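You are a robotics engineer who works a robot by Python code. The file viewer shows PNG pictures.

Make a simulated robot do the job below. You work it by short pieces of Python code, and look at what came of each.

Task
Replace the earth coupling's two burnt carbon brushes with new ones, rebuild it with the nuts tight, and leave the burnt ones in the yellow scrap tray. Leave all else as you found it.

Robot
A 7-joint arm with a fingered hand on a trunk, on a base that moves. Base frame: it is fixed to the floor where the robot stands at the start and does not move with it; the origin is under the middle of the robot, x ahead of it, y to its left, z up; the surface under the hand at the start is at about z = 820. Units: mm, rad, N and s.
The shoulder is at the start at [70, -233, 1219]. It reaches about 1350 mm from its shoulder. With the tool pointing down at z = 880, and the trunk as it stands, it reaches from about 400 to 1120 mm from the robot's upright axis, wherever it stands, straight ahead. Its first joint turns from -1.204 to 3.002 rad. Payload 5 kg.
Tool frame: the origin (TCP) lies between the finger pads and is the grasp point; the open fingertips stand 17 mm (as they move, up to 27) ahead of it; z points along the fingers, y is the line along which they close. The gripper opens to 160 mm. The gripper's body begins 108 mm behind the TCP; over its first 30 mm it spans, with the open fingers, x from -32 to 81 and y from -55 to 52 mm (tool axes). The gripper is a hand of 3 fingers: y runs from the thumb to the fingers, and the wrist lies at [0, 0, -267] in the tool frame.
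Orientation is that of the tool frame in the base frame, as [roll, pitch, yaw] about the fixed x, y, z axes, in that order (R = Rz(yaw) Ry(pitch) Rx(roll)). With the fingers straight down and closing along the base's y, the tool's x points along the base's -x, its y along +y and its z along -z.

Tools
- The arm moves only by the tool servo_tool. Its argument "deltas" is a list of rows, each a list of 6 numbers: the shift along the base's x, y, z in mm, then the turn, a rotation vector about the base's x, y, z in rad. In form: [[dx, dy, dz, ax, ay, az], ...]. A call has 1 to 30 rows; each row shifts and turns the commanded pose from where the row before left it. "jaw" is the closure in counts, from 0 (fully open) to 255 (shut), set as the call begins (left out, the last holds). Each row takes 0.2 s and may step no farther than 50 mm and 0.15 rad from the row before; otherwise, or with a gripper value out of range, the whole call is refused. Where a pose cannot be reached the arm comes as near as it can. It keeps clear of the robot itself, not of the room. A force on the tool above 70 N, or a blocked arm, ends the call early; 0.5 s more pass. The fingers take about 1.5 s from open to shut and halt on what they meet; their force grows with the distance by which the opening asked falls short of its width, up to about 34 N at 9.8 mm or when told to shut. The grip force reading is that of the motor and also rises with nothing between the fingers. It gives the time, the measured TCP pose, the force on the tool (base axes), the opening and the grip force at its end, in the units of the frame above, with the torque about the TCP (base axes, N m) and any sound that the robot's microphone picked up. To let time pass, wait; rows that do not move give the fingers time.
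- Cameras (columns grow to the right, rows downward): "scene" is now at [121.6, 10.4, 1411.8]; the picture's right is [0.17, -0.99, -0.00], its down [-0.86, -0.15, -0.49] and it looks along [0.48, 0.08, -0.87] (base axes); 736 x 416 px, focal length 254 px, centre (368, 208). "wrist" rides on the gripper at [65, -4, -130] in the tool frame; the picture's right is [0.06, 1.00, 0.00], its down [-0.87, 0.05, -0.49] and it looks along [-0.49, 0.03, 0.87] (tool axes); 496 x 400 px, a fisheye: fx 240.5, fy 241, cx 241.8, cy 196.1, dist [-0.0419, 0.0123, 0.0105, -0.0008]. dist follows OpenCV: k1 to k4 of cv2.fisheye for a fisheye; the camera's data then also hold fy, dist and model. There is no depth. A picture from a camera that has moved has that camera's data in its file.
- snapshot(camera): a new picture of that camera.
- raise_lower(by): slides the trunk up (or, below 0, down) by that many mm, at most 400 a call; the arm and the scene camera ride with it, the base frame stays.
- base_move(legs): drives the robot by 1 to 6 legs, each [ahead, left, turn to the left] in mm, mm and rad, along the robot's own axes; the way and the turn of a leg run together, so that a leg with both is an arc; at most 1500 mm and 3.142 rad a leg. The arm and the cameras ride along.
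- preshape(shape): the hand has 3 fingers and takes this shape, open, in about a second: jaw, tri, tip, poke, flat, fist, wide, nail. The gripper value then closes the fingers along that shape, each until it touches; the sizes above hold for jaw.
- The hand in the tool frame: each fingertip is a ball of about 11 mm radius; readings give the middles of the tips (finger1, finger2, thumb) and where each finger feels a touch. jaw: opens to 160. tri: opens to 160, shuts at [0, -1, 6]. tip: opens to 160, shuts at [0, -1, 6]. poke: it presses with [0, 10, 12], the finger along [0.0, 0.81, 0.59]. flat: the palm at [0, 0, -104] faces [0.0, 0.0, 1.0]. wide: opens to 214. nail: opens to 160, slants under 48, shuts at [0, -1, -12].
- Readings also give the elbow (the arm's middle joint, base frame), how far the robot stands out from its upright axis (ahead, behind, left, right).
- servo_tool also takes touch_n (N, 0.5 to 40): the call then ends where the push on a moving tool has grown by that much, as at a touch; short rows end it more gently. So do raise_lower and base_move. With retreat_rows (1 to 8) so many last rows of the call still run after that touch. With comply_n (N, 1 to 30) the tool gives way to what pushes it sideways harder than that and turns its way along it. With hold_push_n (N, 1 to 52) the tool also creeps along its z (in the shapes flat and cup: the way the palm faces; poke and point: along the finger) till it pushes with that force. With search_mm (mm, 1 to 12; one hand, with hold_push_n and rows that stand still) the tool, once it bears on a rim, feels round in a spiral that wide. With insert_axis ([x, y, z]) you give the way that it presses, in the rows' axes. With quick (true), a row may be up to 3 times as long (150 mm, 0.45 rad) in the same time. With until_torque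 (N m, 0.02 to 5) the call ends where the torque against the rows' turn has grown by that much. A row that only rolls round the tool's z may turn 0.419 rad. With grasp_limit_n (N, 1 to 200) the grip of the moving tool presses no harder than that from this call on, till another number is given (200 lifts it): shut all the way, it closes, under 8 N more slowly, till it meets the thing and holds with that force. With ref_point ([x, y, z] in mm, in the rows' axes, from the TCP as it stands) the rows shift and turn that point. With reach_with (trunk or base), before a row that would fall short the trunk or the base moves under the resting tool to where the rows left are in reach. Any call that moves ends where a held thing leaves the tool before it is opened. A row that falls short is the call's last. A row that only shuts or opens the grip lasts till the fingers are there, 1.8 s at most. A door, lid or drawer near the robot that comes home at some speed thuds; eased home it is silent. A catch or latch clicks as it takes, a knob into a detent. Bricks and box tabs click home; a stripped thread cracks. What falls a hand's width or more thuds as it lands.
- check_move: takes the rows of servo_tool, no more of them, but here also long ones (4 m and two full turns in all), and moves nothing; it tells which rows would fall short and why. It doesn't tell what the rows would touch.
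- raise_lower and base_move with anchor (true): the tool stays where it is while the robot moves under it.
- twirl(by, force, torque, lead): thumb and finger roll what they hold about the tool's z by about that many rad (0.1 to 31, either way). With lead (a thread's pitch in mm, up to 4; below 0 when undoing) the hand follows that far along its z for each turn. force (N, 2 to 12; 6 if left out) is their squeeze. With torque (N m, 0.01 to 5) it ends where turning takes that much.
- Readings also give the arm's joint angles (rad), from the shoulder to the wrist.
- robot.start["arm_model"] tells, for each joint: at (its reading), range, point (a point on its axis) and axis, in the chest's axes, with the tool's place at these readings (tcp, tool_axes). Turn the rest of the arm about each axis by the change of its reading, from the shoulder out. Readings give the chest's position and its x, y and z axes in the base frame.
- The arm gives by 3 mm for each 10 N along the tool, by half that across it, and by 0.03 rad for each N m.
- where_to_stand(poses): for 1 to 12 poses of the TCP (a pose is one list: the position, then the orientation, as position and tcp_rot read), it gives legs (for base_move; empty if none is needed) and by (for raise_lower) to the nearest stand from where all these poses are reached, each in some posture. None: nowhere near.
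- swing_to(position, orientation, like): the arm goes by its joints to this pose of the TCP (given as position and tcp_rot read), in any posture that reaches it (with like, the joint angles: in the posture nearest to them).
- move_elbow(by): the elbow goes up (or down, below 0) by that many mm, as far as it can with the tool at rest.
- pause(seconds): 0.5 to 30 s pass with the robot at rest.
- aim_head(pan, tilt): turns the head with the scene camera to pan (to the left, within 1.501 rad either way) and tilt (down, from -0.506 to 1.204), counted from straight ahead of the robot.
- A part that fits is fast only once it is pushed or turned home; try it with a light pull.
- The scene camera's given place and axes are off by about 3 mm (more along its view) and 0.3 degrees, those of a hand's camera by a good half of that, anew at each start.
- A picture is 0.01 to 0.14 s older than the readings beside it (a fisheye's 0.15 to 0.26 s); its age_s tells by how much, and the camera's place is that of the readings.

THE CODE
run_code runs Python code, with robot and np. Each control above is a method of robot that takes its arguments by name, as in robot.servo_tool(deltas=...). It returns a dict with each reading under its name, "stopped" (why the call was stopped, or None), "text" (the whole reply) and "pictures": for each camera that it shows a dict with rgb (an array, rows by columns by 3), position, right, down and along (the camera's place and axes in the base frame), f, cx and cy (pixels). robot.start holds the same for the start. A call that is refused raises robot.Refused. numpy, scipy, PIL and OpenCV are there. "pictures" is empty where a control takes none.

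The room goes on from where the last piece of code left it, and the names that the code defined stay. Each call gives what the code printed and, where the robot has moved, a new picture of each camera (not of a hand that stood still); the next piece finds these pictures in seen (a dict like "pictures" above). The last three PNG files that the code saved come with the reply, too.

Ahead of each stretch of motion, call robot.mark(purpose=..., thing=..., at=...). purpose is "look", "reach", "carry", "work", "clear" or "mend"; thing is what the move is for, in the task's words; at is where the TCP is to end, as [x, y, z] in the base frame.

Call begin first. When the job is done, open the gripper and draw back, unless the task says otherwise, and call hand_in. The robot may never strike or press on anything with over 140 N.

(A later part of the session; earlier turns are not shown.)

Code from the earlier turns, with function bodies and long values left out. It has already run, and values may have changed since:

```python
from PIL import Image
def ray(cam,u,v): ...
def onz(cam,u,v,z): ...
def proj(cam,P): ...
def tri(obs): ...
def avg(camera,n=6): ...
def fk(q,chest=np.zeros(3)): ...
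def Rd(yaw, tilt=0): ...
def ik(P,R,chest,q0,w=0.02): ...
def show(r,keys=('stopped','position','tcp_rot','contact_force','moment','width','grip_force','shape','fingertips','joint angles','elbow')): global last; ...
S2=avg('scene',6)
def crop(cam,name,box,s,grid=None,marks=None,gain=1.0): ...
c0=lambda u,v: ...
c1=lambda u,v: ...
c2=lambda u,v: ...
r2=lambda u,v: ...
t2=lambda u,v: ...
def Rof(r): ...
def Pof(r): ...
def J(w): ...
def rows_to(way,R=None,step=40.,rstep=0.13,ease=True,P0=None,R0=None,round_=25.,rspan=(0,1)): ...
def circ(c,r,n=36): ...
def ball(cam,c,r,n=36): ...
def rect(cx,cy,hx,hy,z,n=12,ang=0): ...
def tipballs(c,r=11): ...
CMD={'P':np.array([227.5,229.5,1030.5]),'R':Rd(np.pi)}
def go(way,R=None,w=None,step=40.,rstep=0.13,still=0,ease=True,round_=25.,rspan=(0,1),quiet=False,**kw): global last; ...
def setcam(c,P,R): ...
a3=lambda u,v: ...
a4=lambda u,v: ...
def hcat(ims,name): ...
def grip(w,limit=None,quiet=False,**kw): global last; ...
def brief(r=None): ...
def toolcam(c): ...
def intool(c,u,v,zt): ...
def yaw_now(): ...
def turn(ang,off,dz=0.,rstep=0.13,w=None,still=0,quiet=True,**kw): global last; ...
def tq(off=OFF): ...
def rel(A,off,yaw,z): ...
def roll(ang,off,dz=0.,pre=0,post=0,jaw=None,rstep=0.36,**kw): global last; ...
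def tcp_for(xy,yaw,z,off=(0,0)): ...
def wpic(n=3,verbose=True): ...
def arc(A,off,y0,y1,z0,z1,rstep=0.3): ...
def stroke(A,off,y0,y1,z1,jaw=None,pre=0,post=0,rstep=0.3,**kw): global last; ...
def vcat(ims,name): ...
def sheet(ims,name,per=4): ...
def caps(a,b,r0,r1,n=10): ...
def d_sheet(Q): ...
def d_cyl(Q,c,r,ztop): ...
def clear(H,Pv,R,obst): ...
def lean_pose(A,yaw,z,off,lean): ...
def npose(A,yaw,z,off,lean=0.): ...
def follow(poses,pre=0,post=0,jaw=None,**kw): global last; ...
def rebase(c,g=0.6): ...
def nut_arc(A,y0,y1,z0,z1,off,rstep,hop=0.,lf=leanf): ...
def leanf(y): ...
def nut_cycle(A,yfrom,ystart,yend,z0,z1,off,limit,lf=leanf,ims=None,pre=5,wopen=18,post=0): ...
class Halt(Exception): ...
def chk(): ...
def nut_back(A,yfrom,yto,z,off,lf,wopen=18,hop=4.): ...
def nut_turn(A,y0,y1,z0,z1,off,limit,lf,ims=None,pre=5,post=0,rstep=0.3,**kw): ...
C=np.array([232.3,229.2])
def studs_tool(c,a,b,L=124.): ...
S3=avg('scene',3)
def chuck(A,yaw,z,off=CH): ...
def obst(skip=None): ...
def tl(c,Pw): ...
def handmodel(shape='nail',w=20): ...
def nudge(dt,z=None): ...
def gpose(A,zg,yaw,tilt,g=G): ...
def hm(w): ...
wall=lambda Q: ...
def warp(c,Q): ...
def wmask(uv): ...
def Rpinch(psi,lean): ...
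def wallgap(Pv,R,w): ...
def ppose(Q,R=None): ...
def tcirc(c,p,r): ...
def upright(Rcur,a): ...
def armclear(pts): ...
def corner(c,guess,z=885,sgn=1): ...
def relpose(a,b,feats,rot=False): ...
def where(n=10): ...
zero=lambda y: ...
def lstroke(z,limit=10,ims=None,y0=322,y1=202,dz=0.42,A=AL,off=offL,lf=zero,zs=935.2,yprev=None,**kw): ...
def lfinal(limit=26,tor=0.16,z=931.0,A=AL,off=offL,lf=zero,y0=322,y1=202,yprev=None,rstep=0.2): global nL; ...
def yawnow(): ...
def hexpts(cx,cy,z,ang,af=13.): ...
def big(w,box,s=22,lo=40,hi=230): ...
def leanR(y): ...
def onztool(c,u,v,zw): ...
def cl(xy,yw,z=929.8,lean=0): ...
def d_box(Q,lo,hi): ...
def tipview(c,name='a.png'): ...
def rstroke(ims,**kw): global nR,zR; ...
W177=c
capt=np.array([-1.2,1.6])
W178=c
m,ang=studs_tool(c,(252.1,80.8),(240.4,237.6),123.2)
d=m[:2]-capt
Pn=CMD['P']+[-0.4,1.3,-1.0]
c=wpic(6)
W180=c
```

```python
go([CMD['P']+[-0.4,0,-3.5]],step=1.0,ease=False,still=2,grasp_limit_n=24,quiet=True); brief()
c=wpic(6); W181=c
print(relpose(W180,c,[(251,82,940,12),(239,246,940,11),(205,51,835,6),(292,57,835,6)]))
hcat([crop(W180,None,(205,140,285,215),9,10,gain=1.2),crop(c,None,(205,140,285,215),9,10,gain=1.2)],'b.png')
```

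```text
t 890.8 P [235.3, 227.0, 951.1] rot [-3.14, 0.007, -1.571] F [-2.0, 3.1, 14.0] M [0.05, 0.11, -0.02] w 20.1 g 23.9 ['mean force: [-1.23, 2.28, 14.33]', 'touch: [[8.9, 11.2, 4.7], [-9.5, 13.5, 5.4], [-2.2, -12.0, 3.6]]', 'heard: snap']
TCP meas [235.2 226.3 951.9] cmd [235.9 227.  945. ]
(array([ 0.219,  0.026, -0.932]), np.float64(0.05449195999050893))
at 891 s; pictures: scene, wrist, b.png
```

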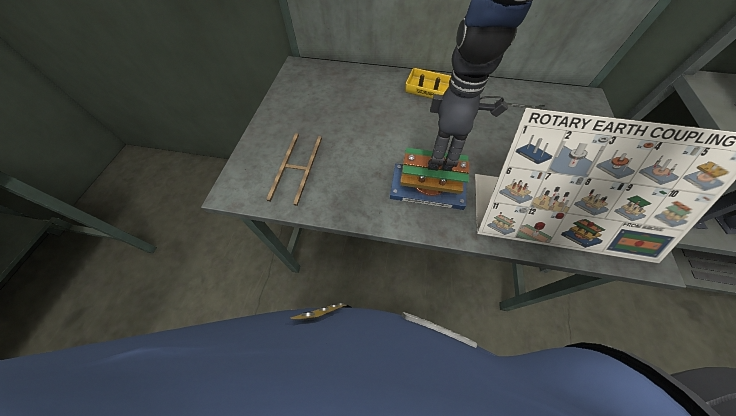

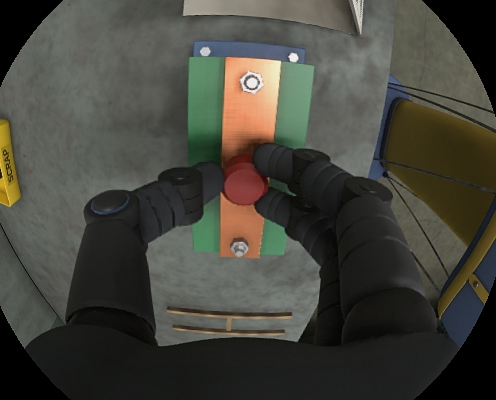

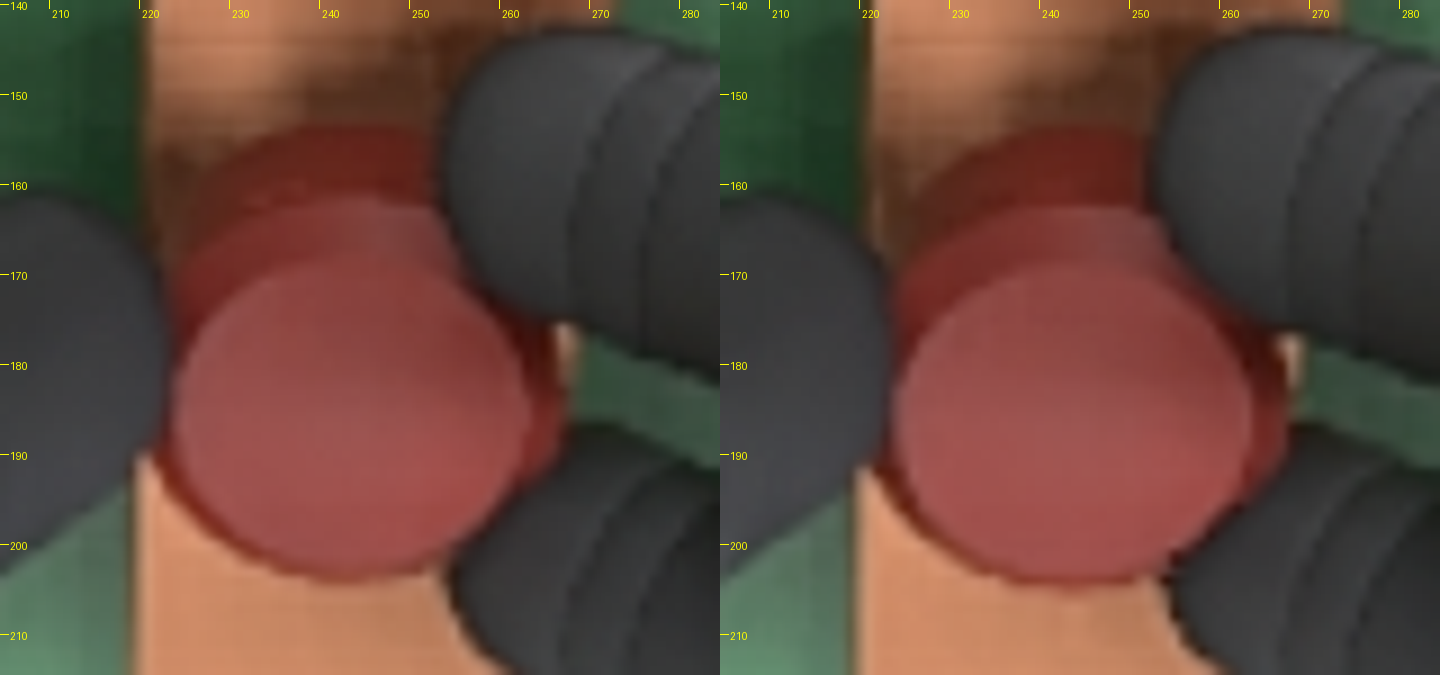

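```python
robot.mark(purpose='clear',thing='red cap',at=[330,420,1070])
last=robot.servo_tool(deltas=[[0,0,2.7,0,0,0],[0,0,2.7,0,0,0]]); CMD['P'][2]+=5.4; brief(); chk()
last=robot.servo_tool(deltas=[[0,0,0.5,0,0,0],[0,0,0.5,0,0,0],[0,0,2,0,0,0]],jaw=J(62)); CMD['P'][2]+=3; brief(); chk()
c=wpic(6); W182=c
crop(c,'b.png',(175,30,325,275),4,20,marks=[circ([*C,949.3],12)],gain=1.2)
```

```text
t 891.5 P [235.5, 228.0, 952.1] rot [-3.14, 0.005, -1.57] F [-2.6, 2.0, 2.3] M [0.03, 0.06, -0.01] w 20.0 g 24.3 ['touch: [[8.8, 12.6, 4.8], [-9.3, 14.3, 5.3], [-2.0, -12.2, 4.3]]']
t 893.5 P [233.7, 226.3, 955.2] rot [-3.139, 0.005, -1.568] F [0.0, 0.1, 0.2] M [-0.03, -0.02, 0.02] w 63.0 g 0.0 []
TCP meas [233.9 226.6 955.1] cmd [235.9 227.  953.4]
at 893 s; pictures: scene, wrist, b.png
```

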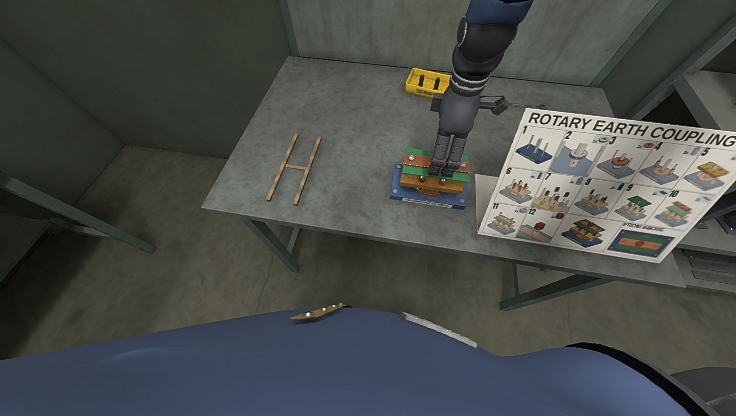

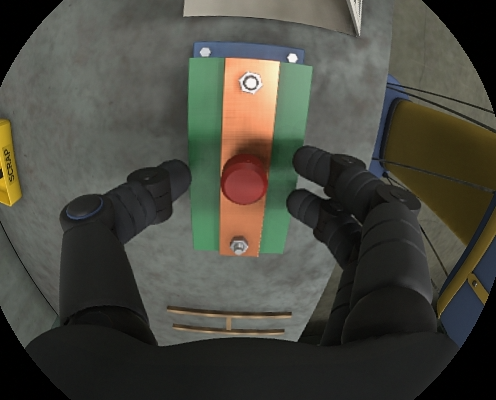

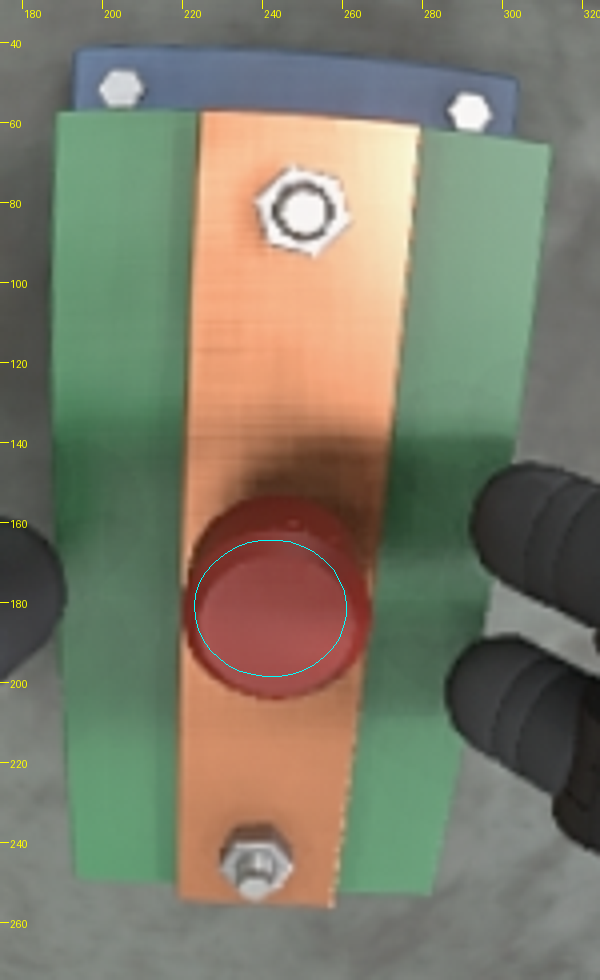

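```python
go([[236,230,1015],[330,450,1075]],step=44,round_=45,w=90,quiet=True); brief(); chk()
S14=avg('scene',10); c=wpic(6); W183=c
for n in ('S0','S1','S2','S3','S4'):
    s=globals()[n]; print(n,np.round(s['position'],1),np.round(s['along'],3))
print(np.round(S14['position'],1),np.round(S14['along'],3))
crop(S14,'a.png',(250,45,560,225),5,20,gain=1.15)
crop(S3,'b.png',(250,45,560,225),5,20,gain=1.15)
crop(S14,'c.png',(475,100,736,275),7,20,gain=1.0)
```

```text
t 895.6 P [331.0, 448.9, 1077.0] rot [3.141, 0.001, -1.571] F [-0.1, 0.7, -0.7] M [-0.02, -0.02, -0.04] w 88.1 g 0.1 []
TCP meas [ 330.8  448.6 1076.7] cmd [ 330.  450. 1075.]
S0 [ 121.6   10.4 1411.8] [ 0.483  0.084 -0.872]
S1 [ -48.7   10.4 1412. ] [ 0.483  0.084 -0.872]
S2 [-192.   321.7 1411.8] [ 0.481  0.09  -0.872]
S3 [-193.1  320.6 1415.1] [ 0.482  0.09  -0.871]
S4 [-192.5  325.  1415.9] [ 0.482  0.088 -0.872]
[-192.7  323.3 1417.3] [ 0.482  0.089 -0.872]
at 896 s; pictures: scene, wrist, a.png, b.png, c.png
```

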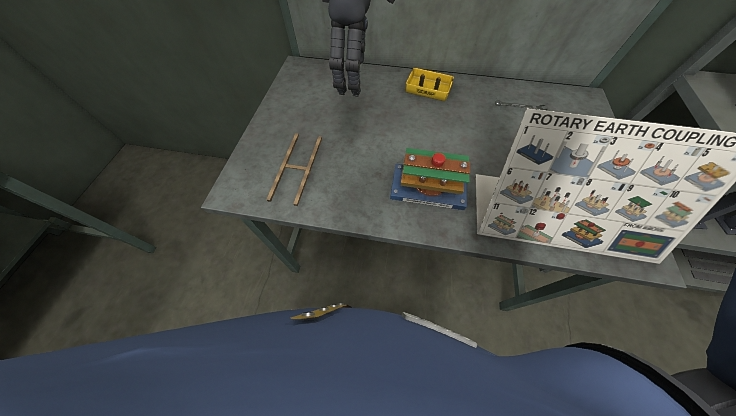

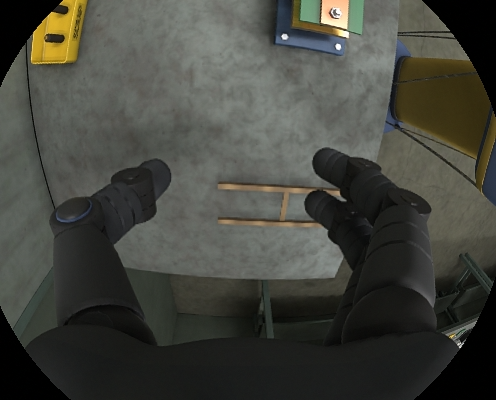

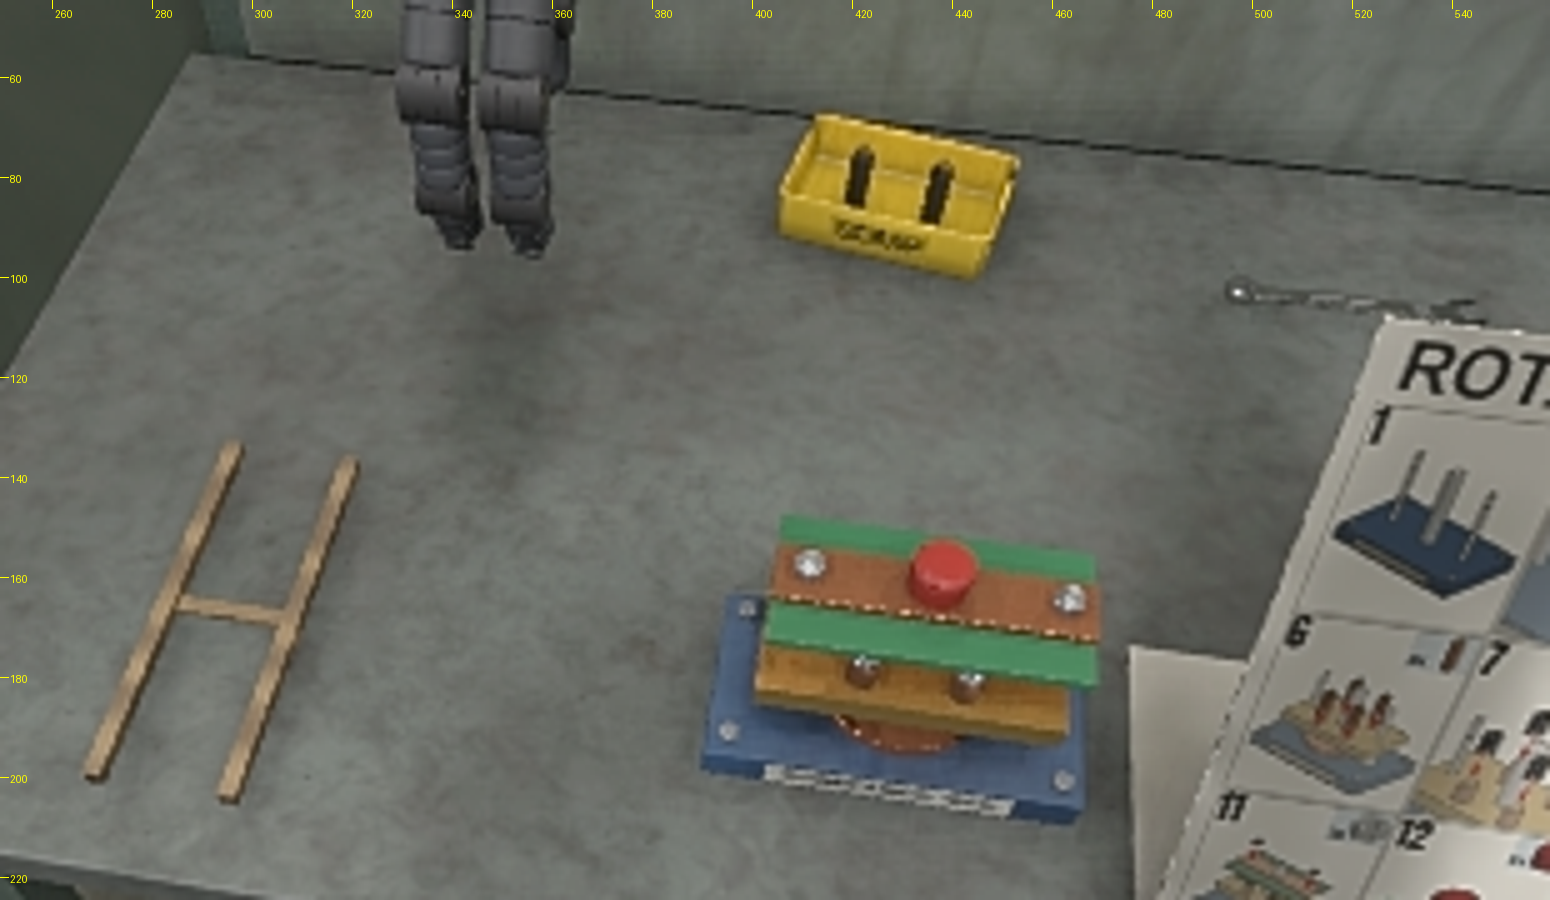

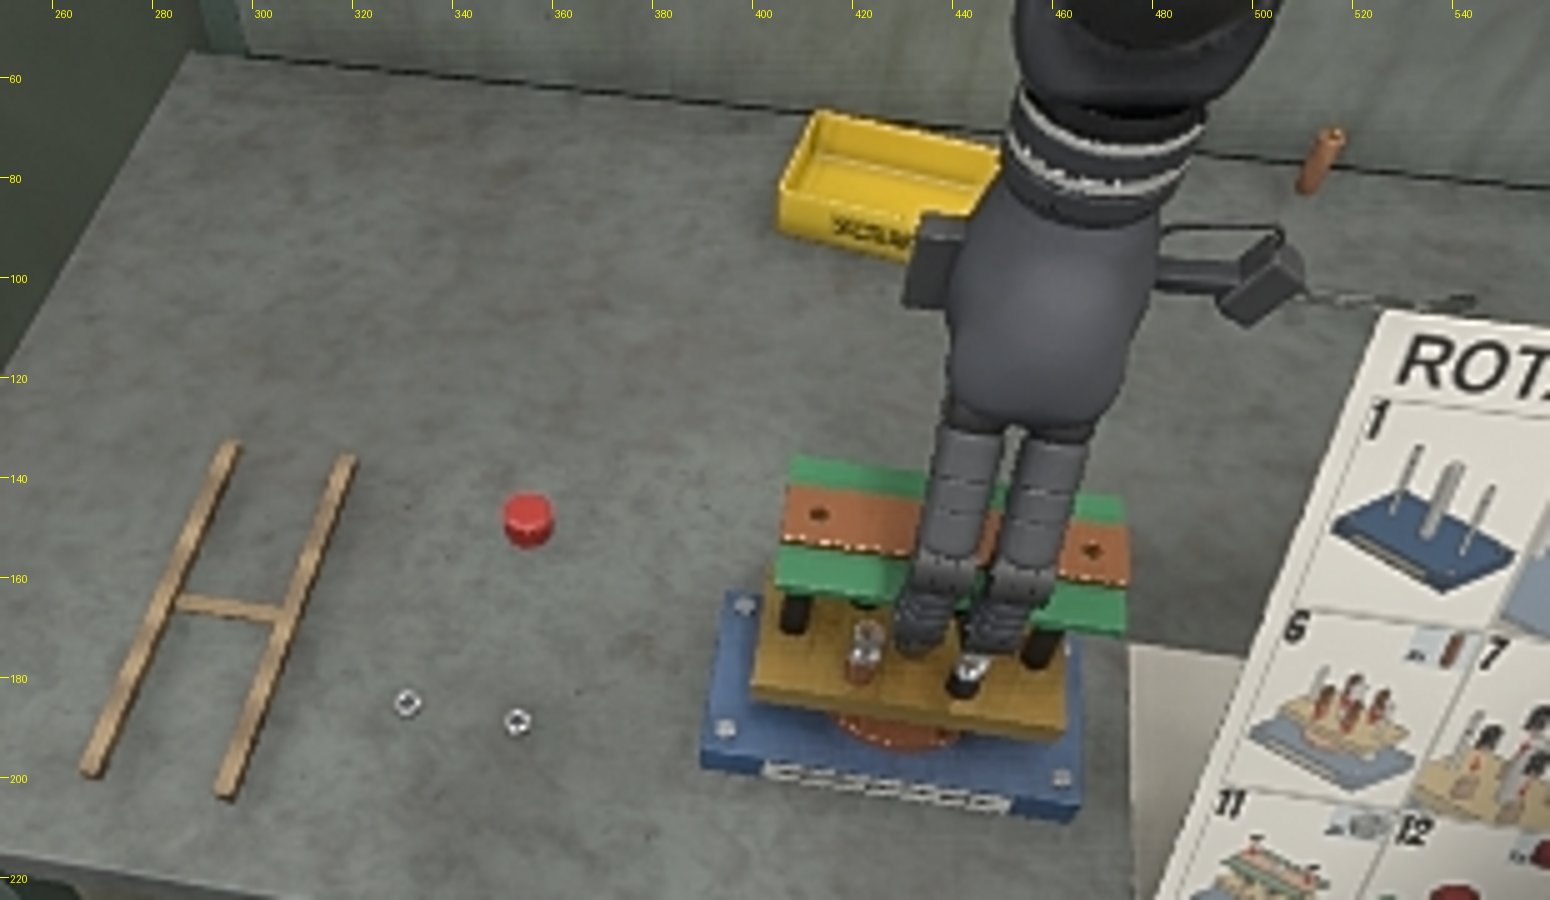

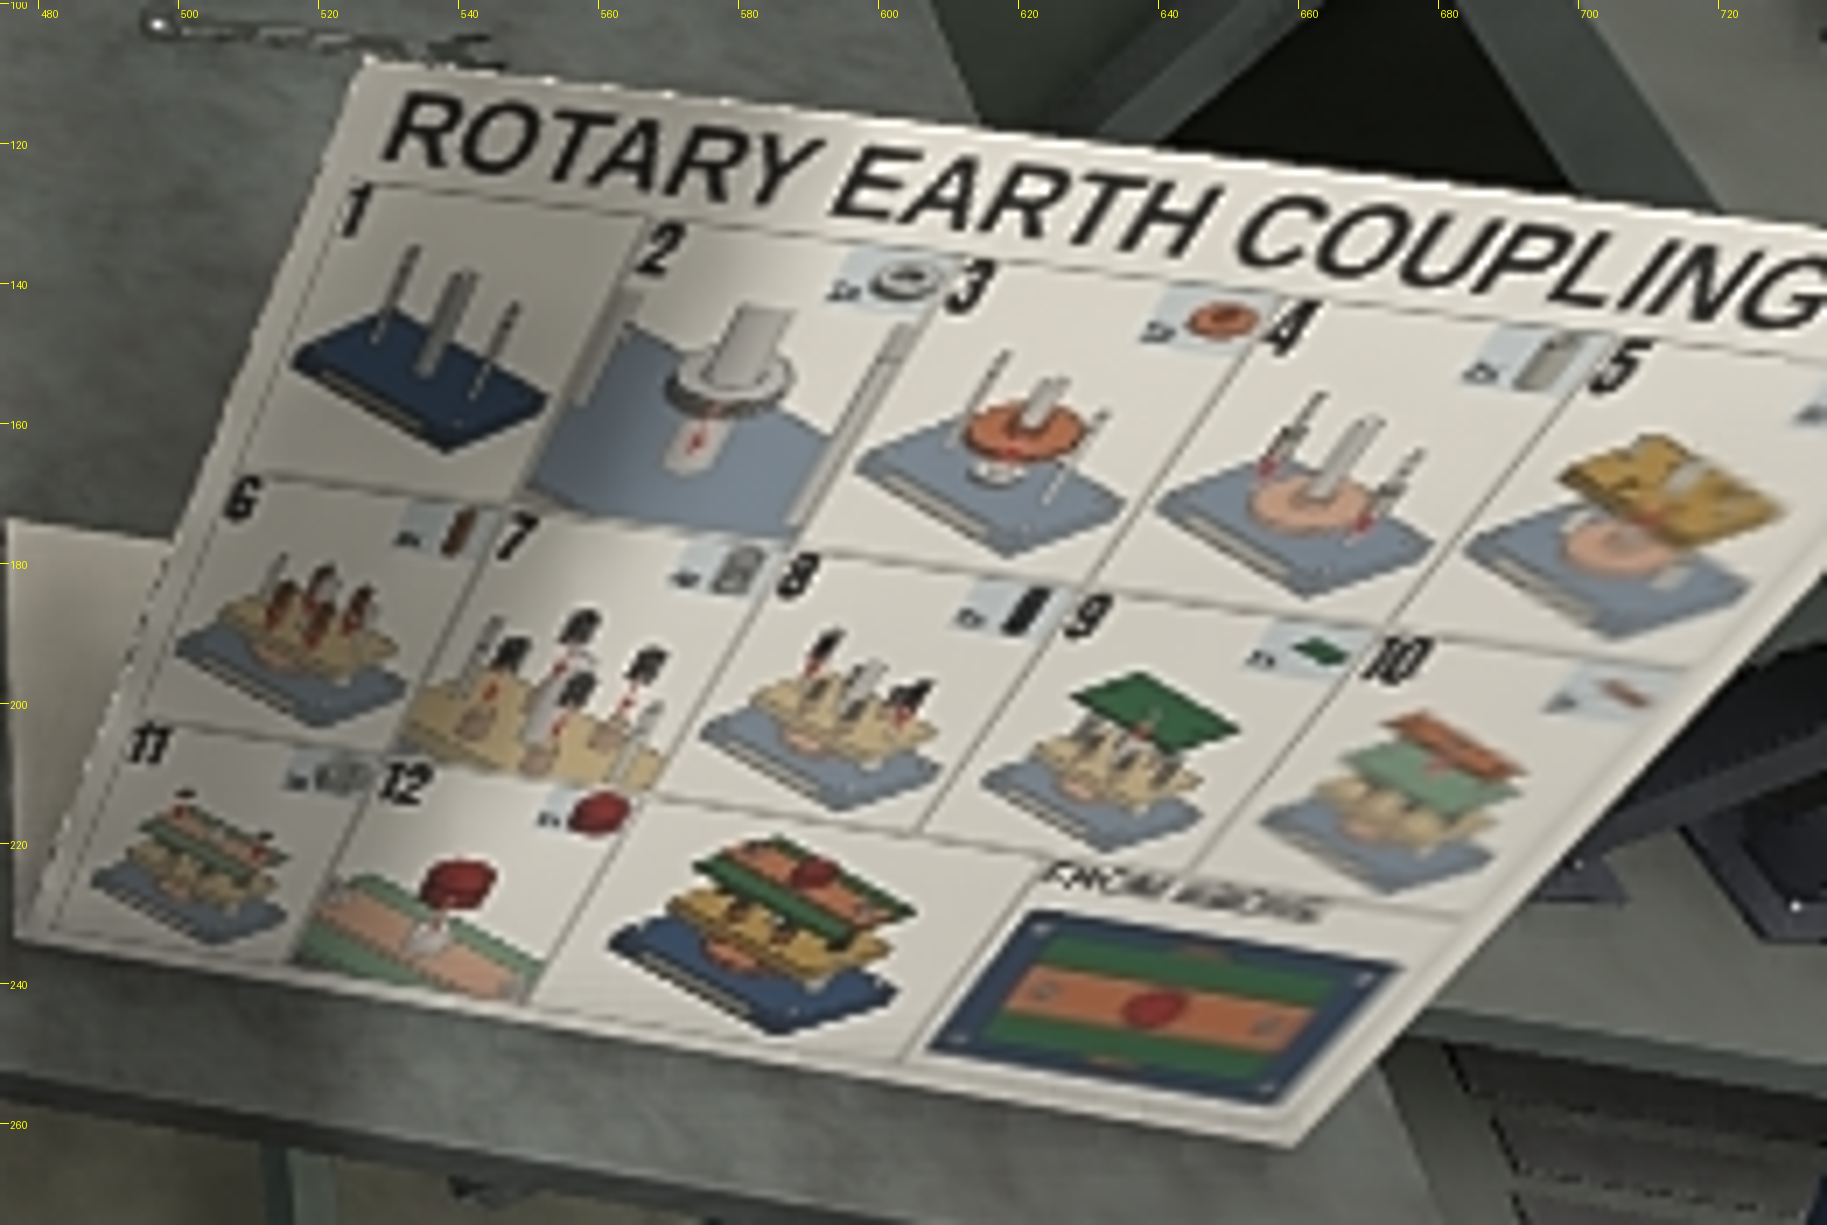

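```python
hcat([crop(S2,None,(380,135,480,215),9,20,gain=1.2),crop(S14,None,(380,135,480,215),9,20,gain=1.2)],'a.png')
im=Image.new('RGB',(1472,1664)); im.paste(crop(S2,None,(0,0,736,416),2),(0,0)); im.paste(crop(S14,None,(0,0,736,416),2),(0,832)); im.save('b.png')
```

```text
at 896 s; pictures: a.png, b.png
```

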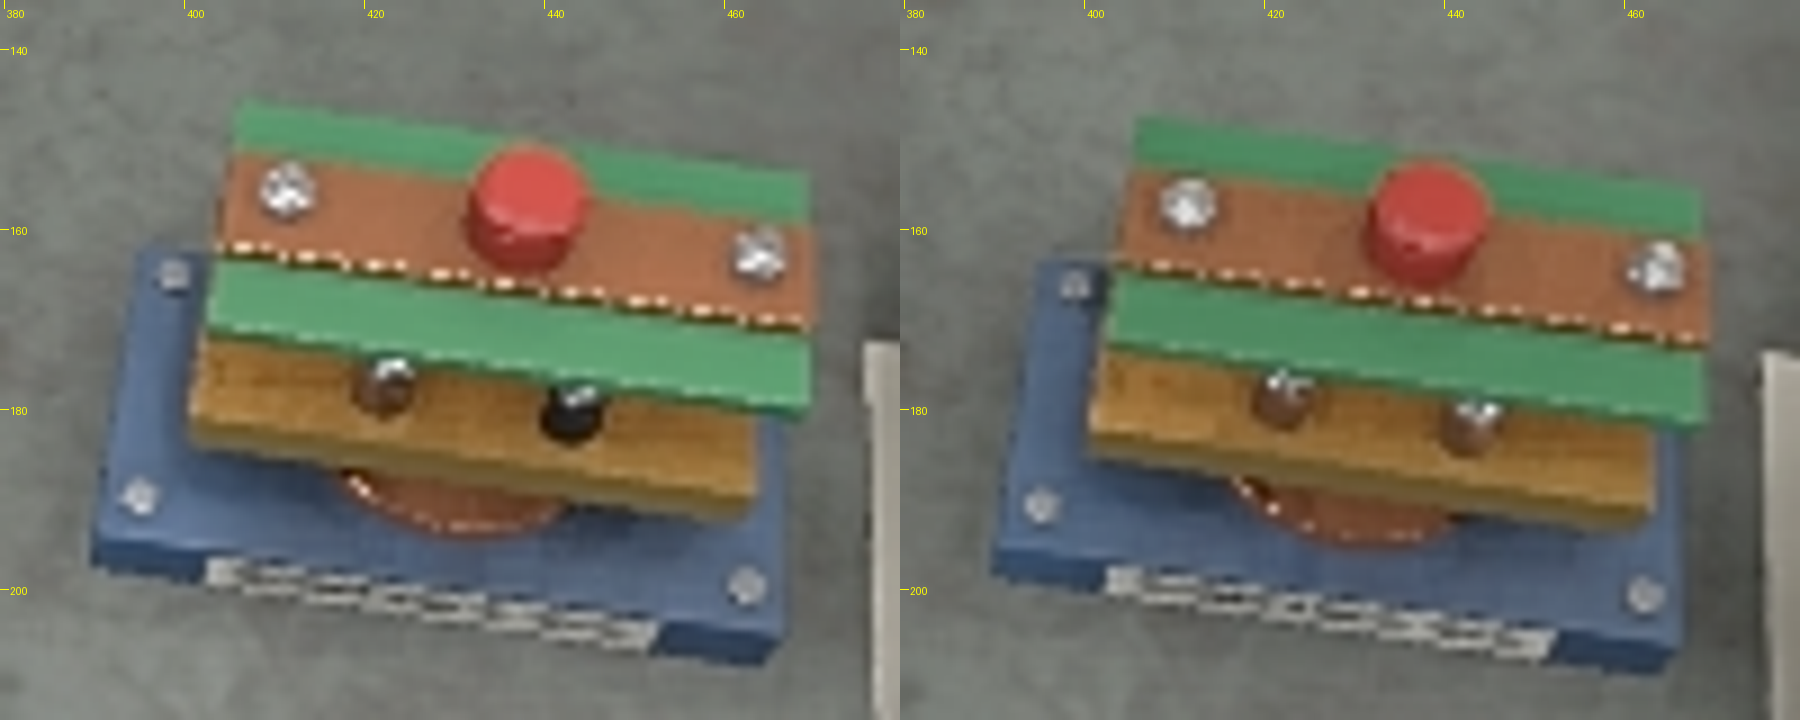

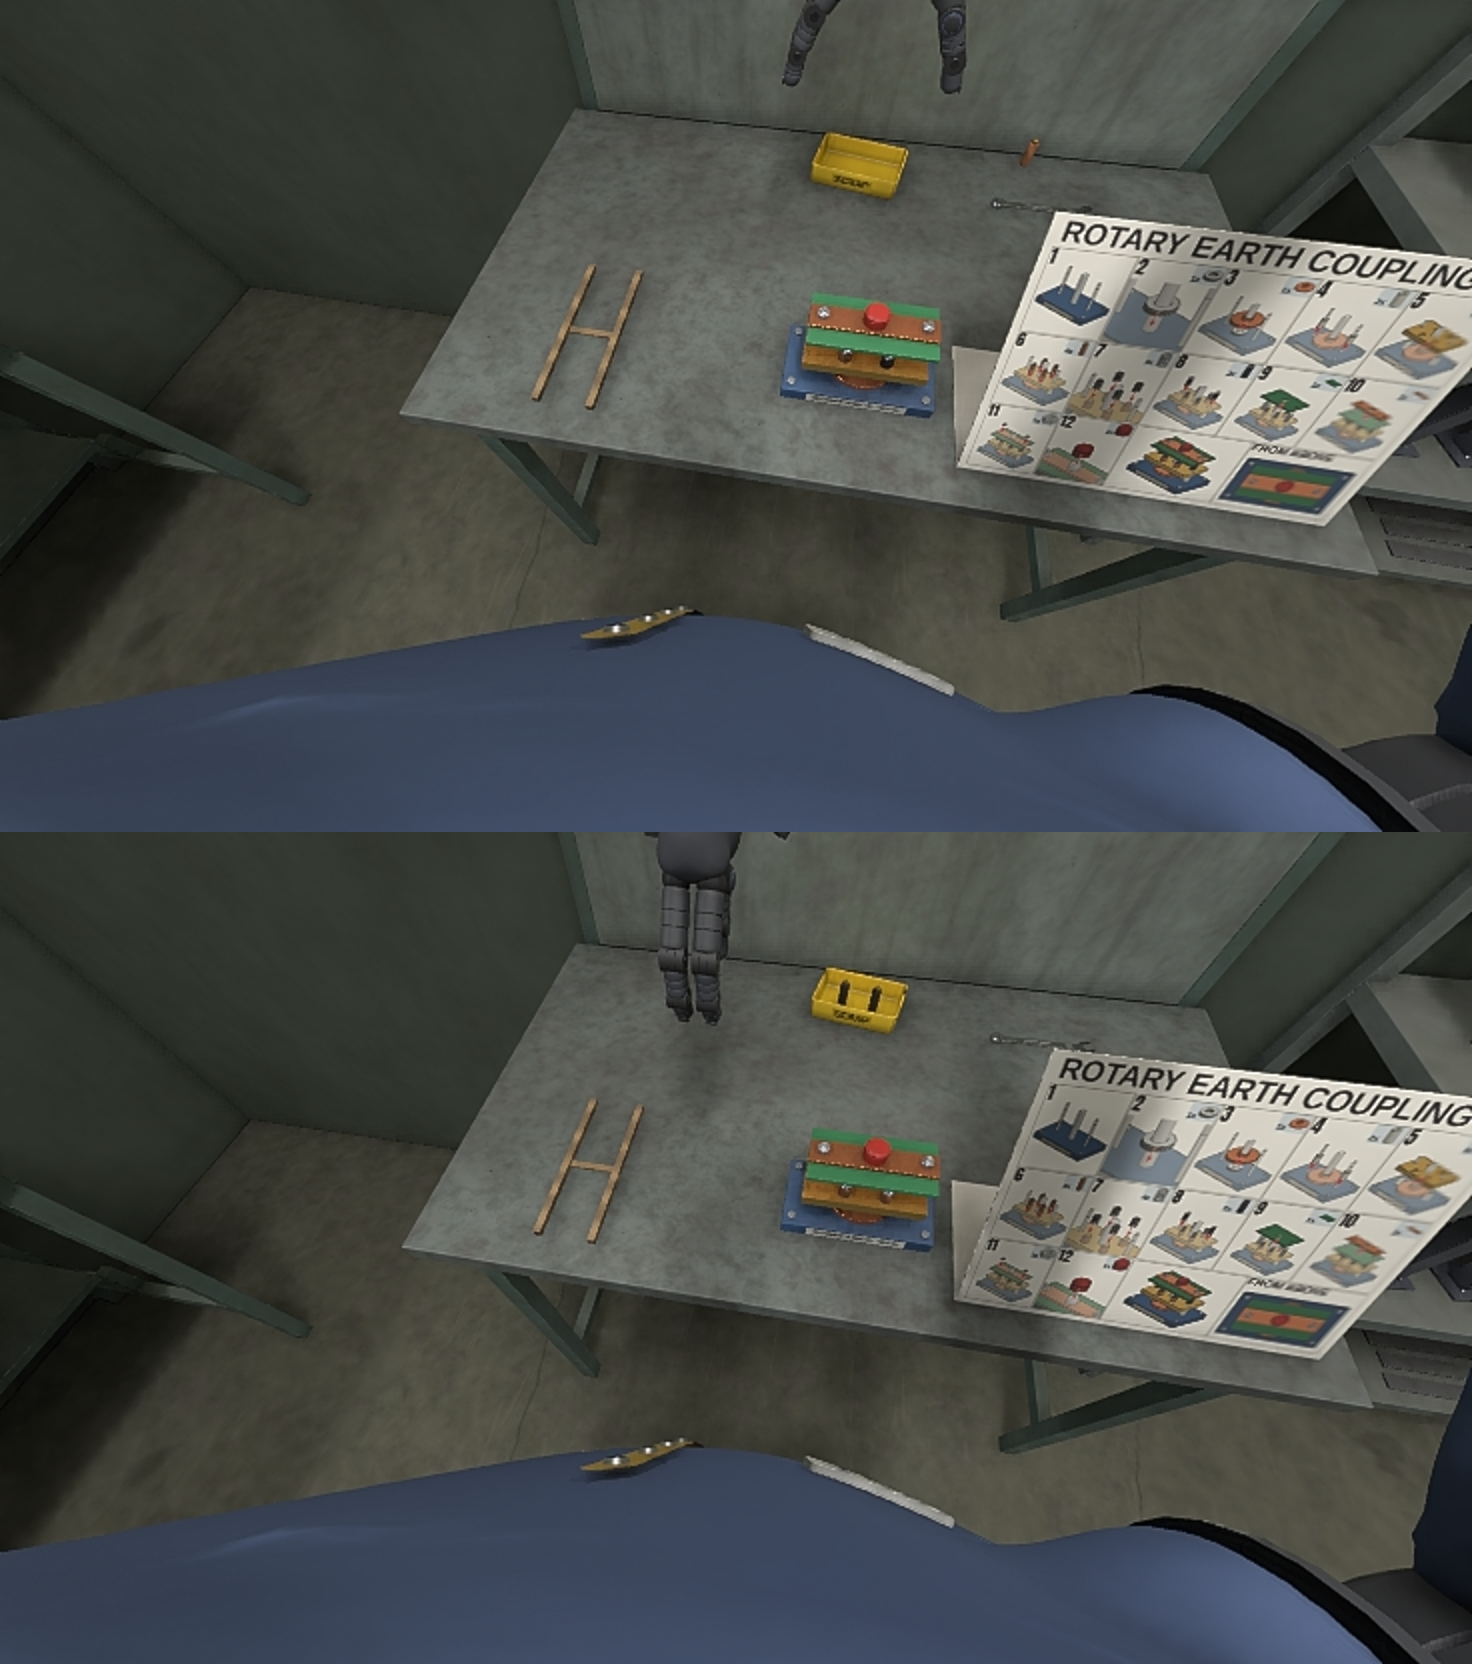

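Request:
hand_in()

```text
Handed in.
```

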